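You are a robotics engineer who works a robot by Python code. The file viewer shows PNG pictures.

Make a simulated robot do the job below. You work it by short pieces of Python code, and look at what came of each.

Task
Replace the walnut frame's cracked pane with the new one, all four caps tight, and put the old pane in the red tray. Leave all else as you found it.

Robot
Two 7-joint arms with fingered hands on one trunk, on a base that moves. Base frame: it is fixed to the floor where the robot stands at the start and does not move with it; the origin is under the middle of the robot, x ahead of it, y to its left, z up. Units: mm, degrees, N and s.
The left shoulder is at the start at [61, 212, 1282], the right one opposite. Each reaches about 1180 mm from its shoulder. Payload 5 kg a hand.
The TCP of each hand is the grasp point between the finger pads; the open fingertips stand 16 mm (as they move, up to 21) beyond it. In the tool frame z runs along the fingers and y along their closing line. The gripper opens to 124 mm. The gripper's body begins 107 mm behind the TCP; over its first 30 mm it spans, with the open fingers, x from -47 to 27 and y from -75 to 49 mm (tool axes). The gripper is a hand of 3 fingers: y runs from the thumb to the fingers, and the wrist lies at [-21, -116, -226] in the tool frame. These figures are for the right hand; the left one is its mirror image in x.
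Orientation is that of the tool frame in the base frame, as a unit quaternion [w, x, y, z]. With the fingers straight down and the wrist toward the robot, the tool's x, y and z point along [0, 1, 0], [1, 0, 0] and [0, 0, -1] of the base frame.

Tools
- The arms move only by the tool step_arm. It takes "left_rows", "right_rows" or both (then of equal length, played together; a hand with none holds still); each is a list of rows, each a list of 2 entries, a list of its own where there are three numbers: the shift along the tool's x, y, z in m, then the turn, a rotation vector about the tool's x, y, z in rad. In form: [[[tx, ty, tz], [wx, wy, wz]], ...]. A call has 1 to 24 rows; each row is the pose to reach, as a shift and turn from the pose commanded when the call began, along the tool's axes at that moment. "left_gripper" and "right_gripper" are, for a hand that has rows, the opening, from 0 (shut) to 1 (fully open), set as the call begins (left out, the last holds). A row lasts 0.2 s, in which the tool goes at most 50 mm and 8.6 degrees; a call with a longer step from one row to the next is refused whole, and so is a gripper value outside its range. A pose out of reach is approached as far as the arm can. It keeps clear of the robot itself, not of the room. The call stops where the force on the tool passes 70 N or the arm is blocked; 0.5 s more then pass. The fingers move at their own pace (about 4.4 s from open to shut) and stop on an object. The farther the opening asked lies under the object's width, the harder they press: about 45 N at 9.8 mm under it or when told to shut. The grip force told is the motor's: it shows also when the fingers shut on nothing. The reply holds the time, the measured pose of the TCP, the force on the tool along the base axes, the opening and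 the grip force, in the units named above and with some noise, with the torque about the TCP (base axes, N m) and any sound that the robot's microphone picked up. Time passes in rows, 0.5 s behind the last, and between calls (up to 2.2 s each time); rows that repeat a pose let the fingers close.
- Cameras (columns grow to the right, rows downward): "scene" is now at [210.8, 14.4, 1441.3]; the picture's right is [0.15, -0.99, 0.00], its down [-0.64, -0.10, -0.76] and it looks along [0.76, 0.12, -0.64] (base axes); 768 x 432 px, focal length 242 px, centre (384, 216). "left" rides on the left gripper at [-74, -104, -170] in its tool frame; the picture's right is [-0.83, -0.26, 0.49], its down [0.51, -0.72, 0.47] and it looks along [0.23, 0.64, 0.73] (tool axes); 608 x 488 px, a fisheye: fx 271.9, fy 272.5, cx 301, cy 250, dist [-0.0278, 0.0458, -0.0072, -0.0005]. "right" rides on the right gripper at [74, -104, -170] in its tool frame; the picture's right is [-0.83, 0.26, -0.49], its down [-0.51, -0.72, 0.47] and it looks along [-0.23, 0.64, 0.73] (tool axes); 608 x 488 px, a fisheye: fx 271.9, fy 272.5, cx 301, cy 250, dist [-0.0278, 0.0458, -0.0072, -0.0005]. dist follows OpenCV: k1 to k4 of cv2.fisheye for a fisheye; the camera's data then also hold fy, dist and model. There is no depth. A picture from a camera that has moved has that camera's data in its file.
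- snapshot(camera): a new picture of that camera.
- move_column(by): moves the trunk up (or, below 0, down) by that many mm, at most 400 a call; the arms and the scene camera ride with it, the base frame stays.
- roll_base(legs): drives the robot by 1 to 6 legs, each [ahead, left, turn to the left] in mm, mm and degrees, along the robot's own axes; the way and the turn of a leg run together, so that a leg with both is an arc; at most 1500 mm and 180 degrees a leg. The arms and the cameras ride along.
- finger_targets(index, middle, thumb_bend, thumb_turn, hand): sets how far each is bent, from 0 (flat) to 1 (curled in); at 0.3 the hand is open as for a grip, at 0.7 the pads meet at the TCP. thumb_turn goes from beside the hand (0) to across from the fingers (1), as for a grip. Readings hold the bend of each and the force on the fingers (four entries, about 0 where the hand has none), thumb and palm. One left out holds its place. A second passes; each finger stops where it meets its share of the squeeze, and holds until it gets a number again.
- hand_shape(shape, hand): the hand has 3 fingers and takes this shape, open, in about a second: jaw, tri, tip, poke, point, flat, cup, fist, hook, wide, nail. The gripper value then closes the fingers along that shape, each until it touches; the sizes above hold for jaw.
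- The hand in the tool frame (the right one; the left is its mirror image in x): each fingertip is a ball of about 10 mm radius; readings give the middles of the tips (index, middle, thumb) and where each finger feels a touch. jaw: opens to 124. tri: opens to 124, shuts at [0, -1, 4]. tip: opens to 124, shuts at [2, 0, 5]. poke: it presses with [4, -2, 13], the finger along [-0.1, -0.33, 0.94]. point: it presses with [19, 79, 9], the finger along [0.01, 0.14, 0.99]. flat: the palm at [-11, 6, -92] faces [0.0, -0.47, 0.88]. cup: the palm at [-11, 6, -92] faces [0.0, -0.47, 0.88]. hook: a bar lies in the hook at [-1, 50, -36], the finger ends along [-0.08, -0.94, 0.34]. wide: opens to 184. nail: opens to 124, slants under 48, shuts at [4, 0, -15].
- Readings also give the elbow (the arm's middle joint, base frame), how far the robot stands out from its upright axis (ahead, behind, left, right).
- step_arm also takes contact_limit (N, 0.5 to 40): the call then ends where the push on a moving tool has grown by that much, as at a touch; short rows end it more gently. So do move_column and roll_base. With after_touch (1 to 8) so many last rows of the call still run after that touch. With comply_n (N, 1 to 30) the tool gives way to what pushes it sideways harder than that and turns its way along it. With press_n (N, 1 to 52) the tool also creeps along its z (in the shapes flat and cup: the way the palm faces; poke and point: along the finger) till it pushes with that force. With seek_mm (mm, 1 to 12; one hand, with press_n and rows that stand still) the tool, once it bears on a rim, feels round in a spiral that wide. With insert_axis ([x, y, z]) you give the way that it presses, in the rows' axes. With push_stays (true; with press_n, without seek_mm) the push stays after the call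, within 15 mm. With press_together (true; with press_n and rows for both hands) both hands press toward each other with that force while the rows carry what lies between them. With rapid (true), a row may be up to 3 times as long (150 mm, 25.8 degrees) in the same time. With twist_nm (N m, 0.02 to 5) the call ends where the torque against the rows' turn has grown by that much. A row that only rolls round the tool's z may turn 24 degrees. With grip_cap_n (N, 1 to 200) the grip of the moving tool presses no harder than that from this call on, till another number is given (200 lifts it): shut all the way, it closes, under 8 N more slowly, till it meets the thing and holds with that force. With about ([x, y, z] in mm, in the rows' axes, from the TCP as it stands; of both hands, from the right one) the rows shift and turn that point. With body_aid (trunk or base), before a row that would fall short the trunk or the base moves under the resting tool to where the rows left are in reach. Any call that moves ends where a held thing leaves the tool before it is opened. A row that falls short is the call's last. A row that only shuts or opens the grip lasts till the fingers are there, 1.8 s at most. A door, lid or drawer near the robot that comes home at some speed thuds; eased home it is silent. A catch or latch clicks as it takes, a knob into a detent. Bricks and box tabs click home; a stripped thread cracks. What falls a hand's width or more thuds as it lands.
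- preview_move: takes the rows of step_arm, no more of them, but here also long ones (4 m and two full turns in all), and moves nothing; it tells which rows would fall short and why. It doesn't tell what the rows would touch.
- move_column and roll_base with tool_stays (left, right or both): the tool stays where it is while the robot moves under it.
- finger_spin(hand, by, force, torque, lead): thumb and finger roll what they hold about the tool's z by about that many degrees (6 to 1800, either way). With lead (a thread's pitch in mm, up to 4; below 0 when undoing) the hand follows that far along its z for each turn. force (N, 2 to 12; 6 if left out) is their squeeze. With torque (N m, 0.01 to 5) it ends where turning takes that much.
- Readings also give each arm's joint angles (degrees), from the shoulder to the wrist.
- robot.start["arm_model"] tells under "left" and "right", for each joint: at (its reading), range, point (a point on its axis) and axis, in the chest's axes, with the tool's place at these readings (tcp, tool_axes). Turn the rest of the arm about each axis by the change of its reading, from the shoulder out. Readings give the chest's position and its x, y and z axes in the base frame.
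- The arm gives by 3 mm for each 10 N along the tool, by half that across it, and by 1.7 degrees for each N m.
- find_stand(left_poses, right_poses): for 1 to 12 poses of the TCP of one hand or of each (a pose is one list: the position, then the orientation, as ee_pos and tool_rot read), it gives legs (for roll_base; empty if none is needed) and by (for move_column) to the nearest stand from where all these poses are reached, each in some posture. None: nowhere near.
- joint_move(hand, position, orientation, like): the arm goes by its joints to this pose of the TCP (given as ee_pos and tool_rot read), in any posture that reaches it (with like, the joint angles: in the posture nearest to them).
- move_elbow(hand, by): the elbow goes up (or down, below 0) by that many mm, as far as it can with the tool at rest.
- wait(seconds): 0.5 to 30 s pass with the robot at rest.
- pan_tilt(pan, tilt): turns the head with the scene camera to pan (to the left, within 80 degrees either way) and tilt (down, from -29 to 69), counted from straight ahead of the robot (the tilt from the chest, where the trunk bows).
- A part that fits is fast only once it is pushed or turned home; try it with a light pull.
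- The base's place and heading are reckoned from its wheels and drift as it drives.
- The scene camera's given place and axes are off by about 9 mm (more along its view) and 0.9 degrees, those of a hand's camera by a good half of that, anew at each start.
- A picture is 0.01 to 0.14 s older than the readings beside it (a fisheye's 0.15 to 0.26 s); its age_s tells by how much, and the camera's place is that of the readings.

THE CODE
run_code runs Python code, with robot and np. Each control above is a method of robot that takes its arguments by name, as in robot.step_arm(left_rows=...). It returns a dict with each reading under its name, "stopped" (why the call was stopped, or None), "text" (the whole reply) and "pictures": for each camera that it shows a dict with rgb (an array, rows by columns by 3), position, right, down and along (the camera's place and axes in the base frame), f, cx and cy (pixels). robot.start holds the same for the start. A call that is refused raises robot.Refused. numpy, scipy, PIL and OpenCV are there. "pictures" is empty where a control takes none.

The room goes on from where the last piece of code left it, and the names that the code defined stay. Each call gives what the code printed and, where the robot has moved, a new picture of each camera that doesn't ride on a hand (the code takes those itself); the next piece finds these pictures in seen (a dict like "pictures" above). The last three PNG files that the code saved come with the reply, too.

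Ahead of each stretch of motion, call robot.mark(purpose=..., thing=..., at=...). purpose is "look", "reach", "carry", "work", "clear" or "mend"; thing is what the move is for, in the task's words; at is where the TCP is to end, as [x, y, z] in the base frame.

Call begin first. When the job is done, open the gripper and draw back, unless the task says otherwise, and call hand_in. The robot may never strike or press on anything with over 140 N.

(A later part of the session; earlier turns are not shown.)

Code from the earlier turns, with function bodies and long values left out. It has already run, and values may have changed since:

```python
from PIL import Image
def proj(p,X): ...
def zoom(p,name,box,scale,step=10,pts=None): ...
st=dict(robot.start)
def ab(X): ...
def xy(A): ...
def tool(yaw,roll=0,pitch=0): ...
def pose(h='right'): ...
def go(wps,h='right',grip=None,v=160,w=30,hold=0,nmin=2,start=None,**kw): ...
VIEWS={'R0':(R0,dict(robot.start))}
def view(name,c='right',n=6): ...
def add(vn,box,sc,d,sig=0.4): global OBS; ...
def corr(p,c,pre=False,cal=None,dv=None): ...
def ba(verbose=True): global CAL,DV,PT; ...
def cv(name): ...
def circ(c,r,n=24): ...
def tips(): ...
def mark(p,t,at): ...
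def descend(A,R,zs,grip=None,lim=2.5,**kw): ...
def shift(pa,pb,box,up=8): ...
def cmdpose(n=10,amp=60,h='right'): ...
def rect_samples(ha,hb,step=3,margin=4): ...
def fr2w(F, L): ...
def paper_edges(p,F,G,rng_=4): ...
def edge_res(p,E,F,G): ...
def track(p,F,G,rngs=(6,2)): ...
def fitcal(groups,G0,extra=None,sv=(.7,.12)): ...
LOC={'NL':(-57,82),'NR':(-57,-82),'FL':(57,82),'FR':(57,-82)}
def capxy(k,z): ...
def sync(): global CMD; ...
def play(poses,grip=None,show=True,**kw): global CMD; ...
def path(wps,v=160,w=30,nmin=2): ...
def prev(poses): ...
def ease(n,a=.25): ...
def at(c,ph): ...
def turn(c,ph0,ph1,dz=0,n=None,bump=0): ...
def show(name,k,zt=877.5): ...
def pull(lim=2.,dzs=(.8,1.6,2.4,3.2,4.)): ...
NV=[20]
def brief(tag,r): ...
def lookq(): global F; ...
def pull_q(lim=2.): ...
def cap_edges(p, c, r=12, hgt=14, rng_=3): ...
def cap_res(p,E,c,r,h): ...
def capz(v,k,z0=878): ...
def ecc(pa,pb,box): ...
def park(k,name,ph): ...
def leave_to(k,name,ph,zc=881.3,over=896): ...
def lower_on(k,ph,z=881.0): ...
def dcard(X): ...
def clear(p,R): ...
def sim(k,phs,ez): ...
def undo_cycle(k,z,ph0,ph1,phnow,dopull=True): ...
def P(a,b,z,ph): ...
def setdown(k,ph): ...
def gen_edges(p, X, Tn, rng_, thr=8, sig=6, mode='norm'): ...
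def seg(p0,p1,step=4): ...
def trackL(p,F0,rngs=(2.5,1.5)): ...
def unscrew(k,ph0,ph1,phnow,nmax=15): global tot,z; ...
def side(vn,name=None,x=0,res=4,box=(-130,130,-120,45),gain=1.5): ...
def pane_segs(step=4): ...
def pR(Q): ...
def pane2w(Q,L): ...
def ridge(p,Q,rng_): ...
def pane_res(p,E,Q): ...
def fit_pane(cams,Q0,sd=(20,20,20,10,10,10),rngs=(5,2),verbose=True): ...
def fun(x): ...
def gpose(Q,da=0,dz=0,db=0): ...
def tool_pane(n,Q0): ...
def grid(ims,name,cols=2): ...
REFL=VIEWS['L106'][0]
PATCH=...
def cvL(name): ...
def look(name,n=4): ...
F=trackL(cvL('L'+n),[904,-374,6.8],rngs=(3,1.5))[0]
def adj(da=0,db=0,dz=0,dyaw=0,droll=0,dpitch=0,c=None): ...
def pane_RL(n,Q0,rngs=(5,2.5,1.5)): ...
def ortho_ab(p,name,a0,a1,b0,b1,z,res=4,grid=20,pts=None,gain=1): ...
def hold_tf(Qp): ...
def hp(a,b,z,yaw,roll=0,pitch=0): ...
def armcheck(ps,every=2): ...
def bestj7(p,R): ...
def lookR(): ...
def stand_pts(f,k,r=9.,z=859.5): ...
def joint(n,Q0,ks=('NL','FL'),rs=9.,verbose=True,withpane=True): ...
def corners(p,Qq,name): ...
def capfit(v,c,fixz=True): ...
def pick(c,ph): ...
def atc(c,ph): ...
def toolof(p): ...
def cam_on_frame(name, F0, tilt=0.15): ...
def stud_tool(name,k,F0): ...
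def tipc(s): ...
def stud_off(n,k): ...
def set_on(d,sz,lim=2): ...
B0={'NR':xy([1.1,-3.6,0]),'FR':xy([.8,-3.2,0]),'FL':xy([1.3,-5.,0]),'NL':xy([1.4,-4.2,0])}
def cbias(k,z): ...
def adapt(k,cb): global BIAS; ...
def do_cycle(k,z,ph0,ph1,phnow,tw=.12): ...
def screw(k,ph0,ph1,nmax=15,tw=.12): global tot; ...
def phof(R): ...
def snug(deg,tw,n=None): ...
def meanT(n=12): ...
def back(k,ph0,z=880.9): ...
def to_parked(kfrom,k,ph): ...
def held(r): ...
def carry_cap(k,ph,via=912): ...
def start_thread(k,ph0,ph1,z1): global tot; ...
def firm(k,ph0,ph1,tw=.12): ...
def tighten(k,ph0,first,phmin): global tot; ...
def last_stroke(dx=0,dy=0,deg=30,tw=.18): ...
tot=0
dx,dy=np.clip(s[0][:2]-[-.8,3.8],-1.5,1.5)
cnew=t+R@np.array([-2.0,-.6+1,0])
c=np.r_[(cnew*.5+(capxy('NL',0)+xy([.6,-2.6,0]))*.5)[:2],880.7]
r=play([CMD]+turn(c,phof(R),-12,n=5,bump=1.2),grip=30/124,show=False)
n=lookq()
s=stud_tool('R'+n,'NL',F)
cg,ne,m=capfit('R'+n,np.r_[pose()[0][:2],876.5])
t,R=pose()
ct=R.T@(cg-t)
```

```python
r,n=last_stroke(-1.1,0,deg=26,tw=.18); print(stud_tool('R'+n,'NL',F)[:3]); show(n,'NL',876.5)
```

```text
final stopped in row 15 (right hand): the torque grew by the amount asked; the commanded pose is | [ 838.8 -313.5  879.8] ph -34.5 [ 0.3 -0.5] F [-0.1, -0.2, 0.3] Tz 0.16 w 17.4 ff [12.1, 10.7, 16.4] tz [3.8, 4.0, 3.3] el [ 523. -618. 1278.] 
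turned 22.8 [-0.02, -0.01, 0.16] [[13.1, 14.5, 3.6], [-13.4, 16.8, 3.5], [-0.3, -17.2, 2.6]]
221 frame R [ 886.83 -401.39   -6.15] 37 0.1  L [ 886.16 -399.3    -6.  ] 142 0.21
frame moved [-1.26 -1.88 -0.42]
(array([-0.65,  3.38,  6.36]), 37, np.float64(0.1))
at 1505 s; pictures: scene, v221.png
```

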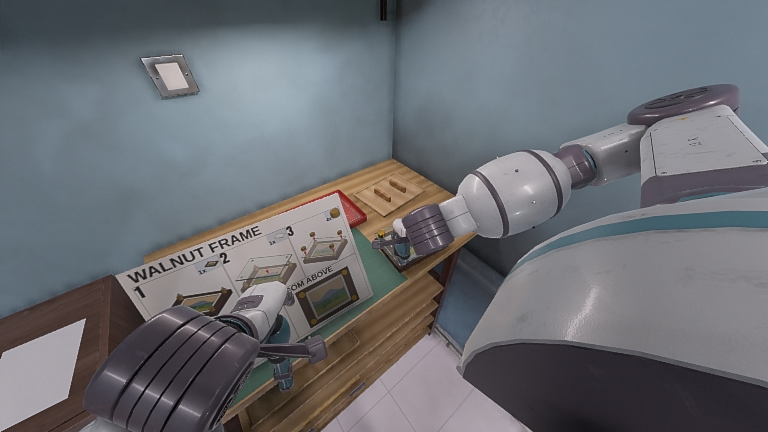

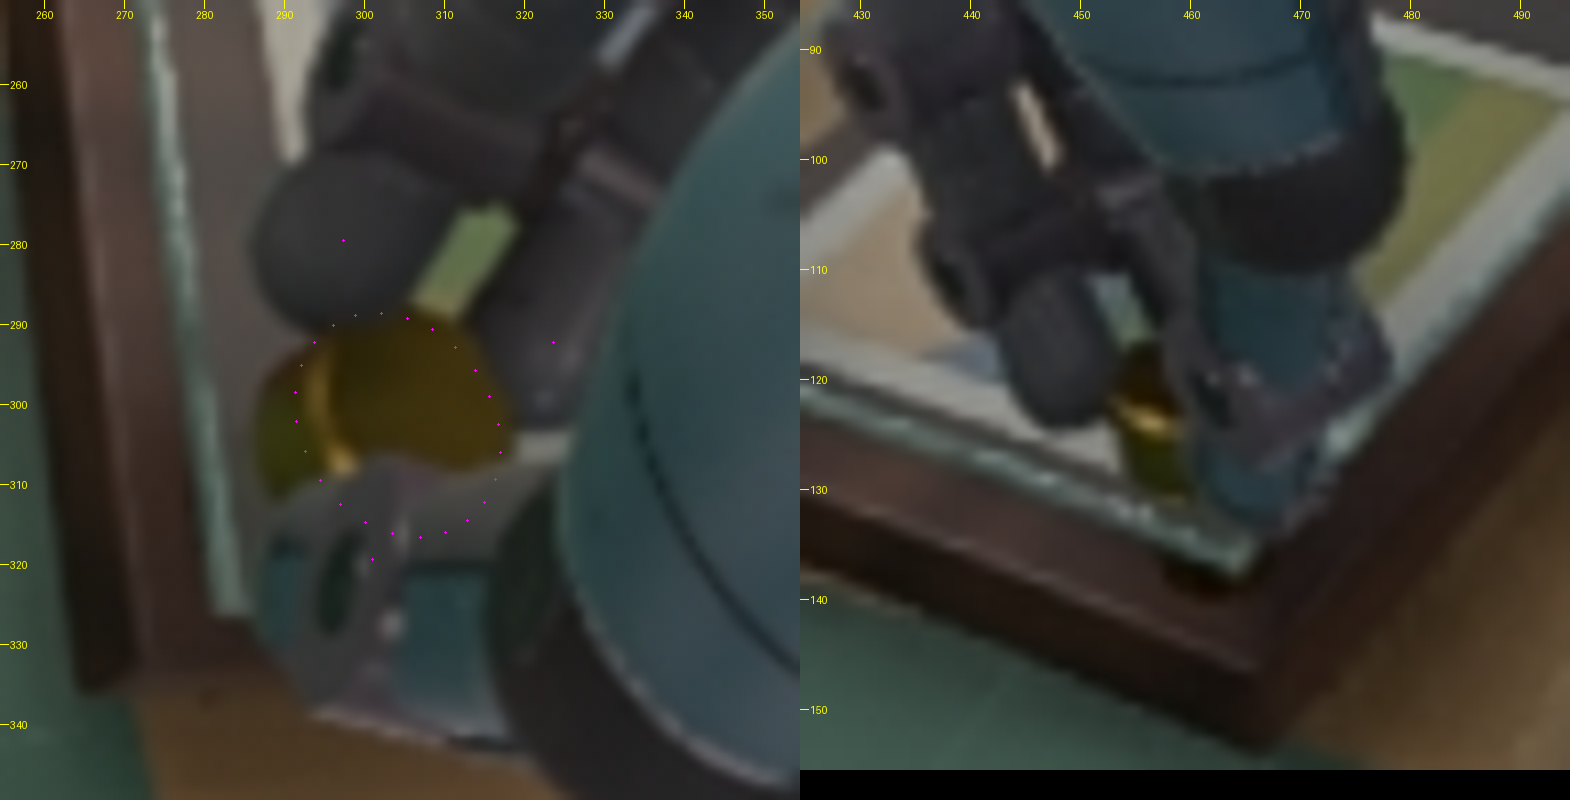

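```python
p,R=CMD; end=P(825,-490,1000,-5)
mark('clear','walnut frame',end[0])
r=play([CMD]*2+path([(p+[0,0,30],R)],v=80),grip=36/124,show=False); brief('off',r)
if not r['stopped']:
    ps=path([P(836,-340,950,-28),end],v=110,w=25); print(len(ps),prev(ps))
    r=play(ps,grip=1,show=False); brief('away',r)
n=lookq()
Image.fromarray(VIEWS['R'+n][0]['rgb']).resize((1216,976),Image.BICUBIC).save('a.png')
zoom(cv('L'+n),'b.png',(380,50,520,170),8)
print(F, np.linalg.norm(F[:2]-[902.5,-385]))
for k in LOC:
    for v in 'RL':
        try: print(k,v,capz(v+n,k,876.5))
        except Exception as ex: print(k,v,'-')
```

```text
off - | [ 838.4 -314.2  904.3] ph -34.9 [ 0.2 -0.5] F [-0.4, 0.4, 1.4] Tz 0.01 w 38.6 ff [0.0, 0.0, 0.0] tz [] el [ 514. -619. 1286.] {'right hand out of reach, approached as far as the arm can': 'row 5 (row 5: joint 4 at its end (1 is at the shoulder); short by 6.0 mm and 0.0 degrees)'}
13 right hand would fall short: row 2, 3, 4 (row 2: joint 4 at its end (1 is at the shoulder); short by 9.0 mm and 1.0 degrees; another posture of the arm reaches the last pose; with body_aid the robot looks for a place from which the rows are in reach)
  away - | [ 840.6 -315.8  911.5] ph -33.9 [ 0.3 -0.2] F [-0.1, 0.5, -0.1] Tz 0.01 w 67.2 ff [0.1, 0.0, 0.1] tz [] el [ 508. -621. 1290.] {'right hand out of reach, approached as far as the arm can': 'row 2 (row 2: joint 4 at its end (1 is at the shoulder); short by 7.0 mm and 1.0 degrees)'}
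222 frame R [ 888.46 -402.1    -5.91] 54 0.09  L [ 885.94 -399.36   -6.03] 153 0.2
[ 885.94 -399.36   -6.03] 21.91782868061854
NL R [876.57   0.06  11.95  13.13 870.    52.  ]
NL L [876.12   0.16  11.93  13.17 869.53  47.  ]
NR R -
NR L [876.69   0.23  11.75  15.03 869.18  70.  ]
FL R [876.19   0.41  12.49  12.17 870.1   59.  ]
FL L [876.03   0.14  12.05  13.45 869.3   62.  ]
FR R [876.31   0.37  11.64  14.   869.31  13.  ]
FR L -
at 1509 s; pictures: scene, a.png, b.png
```

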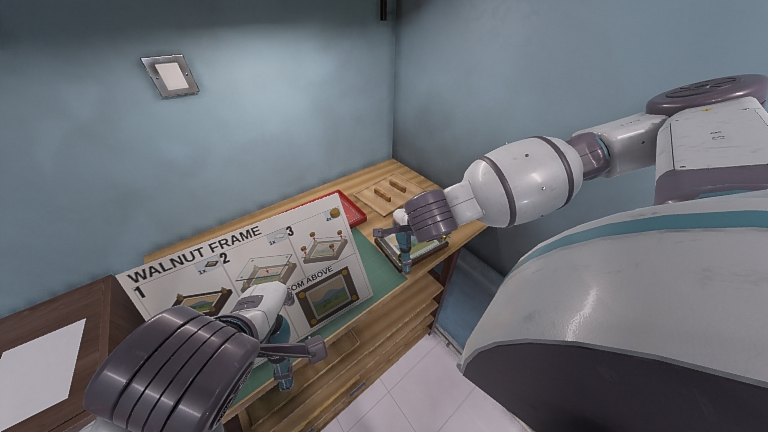

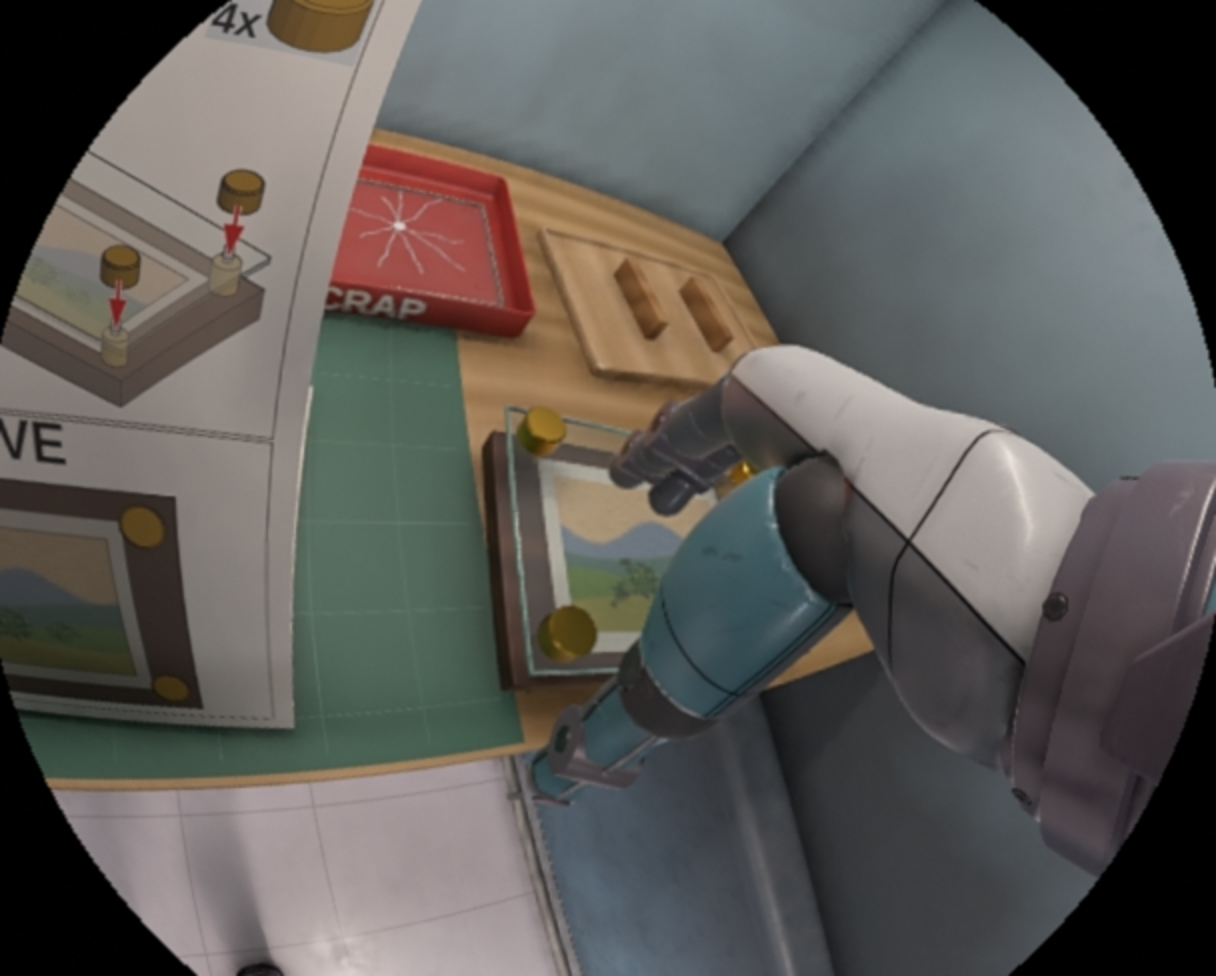

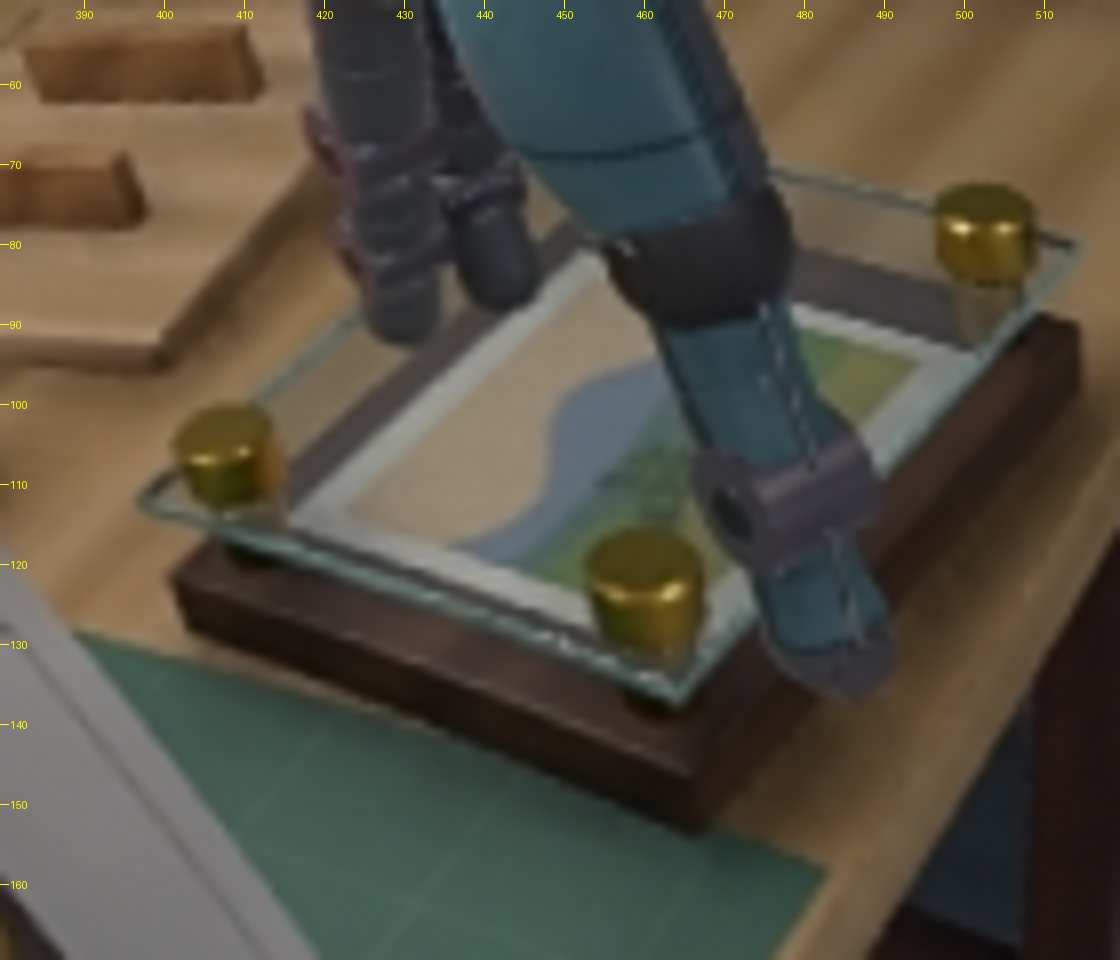

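```python
sync(); end=P(850,-520,1000,0)
mark('clear','walnut frame',end[0])
ps=path([P(848,-400,930,-15),end],v=130,w=28); tx=prev(ps); print(len(ps),tx)
if tx.startswith('every'):
    r=play(ps,grip=1,show=False); brief('away',r)
n=lookq()
Image.fromarray(VIEWS['R'+n][0]['rgb']).resize((1216,976),Image.BICUBIC).save('a.png')
zoom(cv('L'+n),'b.png',(380,50,520,170),8)
print(F, np.linalg.norm(F[:2]-[902.5,-385]))
for k in LOC:
    try: print(k,capz('L'+n,k,876.5))
    except Exception as ex: print(k,'-')
```

```text
12 every row is in reach
  away - | [ 844.9 -515.9 1000.7] ph -0.2 [-0.4  0.6] F [-0.4, -0.3, -0.7] Tz -0.02 w 118.7 ff [0.1, 0.0, 0.0] tz [] el [ 417. -555. 1536.] 
223 frame R [ 886.21 -401.93   -6.07] 157 0.11  L [ 886.18 -399.14   -5.9 ] 186 0.24
[ 886.18 -399.14   -5.9 ] 21.59667363749811
NL [876.3   -1.14  12.08  13.86 869.37  54.  ]
NR [877.09  -1.24  11.66  15.11 869.53  67.  ]
FL [876.74  -1.05  11.87  13.71 869.89  60.  ]
FR [877.21  -1.47  11.53  15.28 869.57  68.  ]
at 1512 s; pictures: scene, a.png, b.png
```

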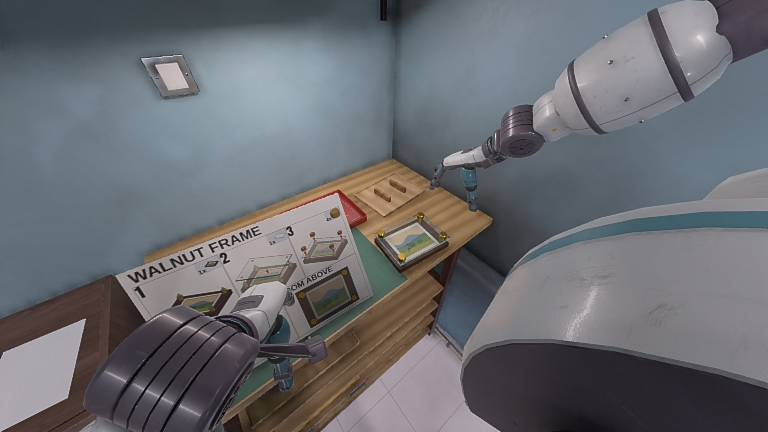

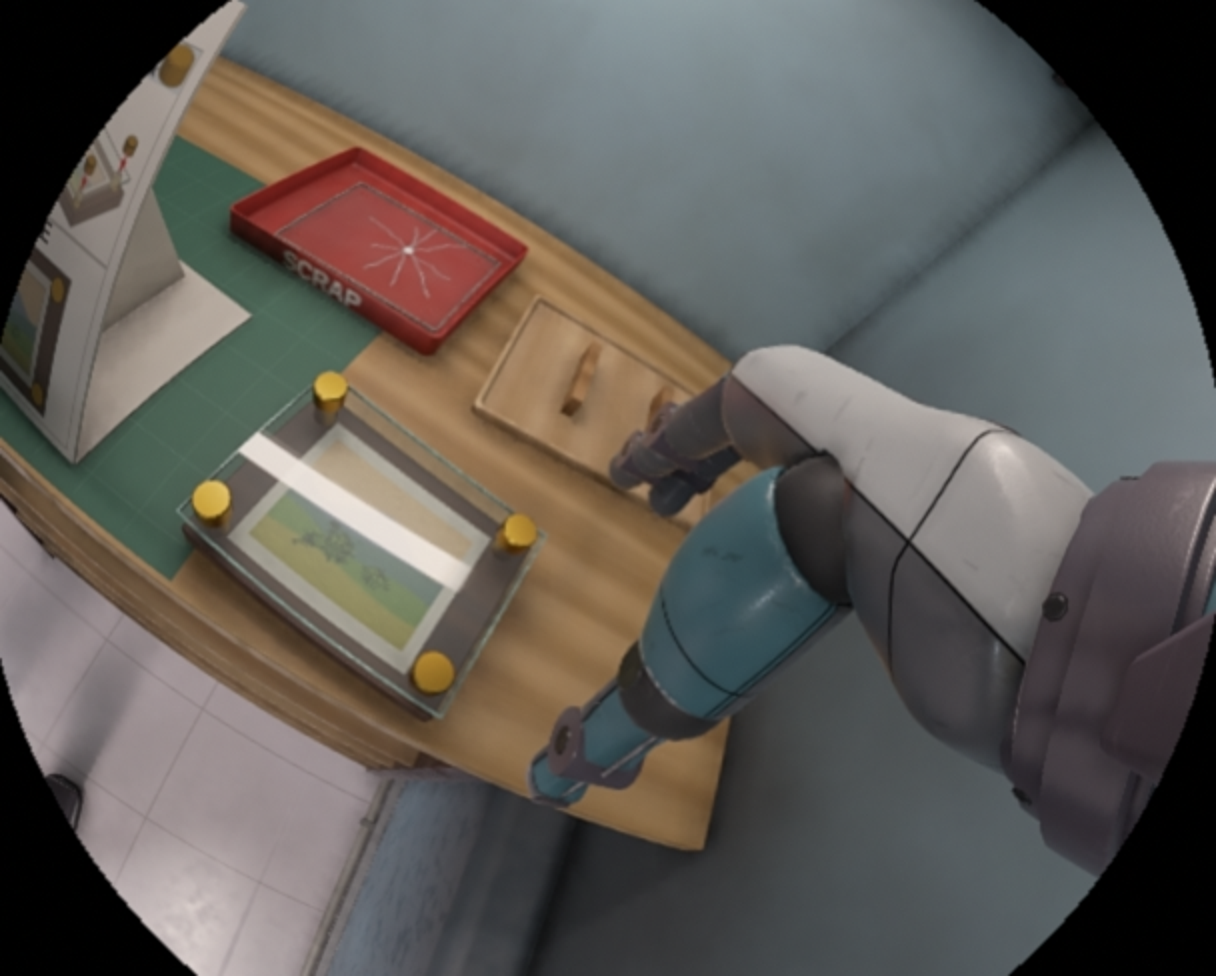

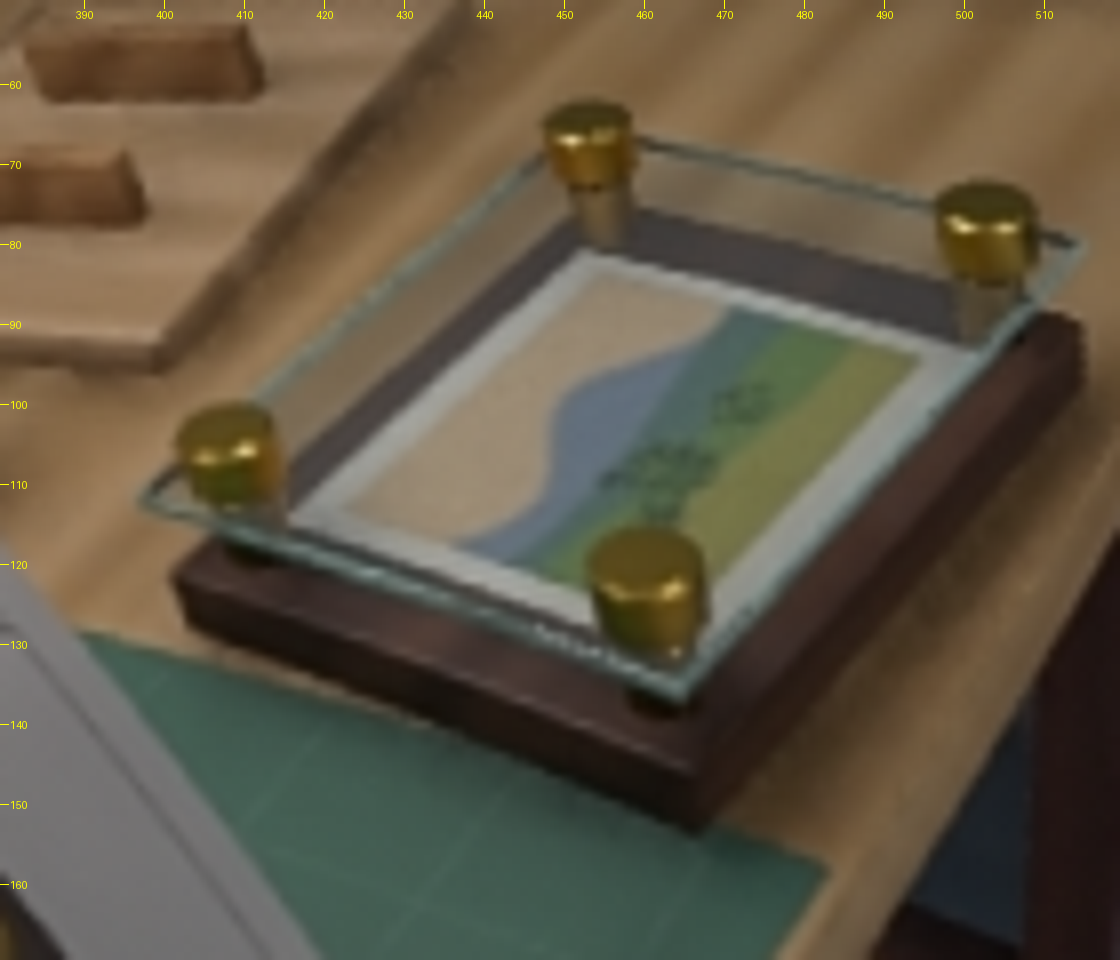

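```python
box=(300,20,560,220)
grid([Image.fromarray(x['rgb']).crop(box).resize((780,600),Image.BICUBIC) for x in (REFL,VIEWS['L'+n][0])],'a.png',2)
print([ (np.round(shift(REFL,VIEWS['L'+n][0],b)[0],1)) for b in PATCH], st['right_gripper_width'], st['left_gripper_width'])
```

```text
[array([ 0.2, -0.2]), array([ 0.2, -0.2]), array([ 0.1, -0.1]), array([ 0.1, -0.1]), array([ 0.1, -0.2]), array([ 0.1, -0.2]), array([ 0.4, -0.2]), array([0., 0.]), array([ 0. , -0.1])] 118.7 123.7
at 1512 s; pictures: a.png
```

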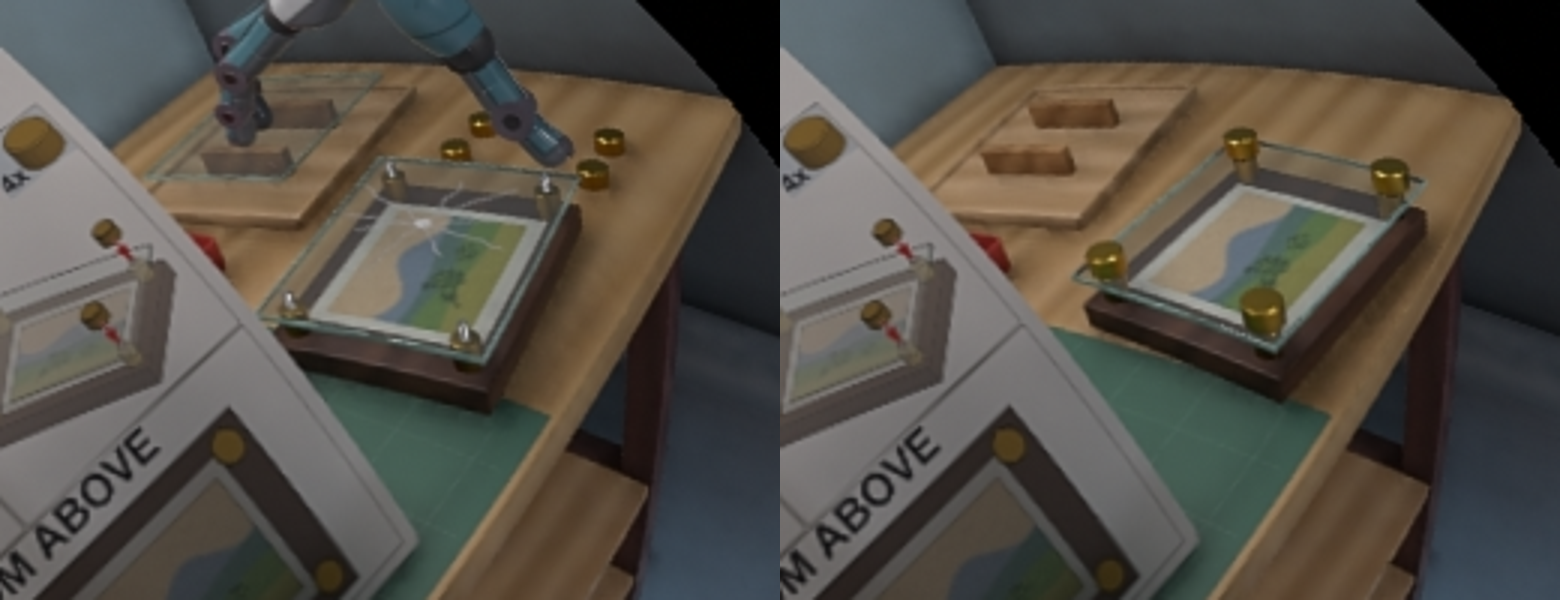

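Request:
hand_in()

```text
Handed in.
```

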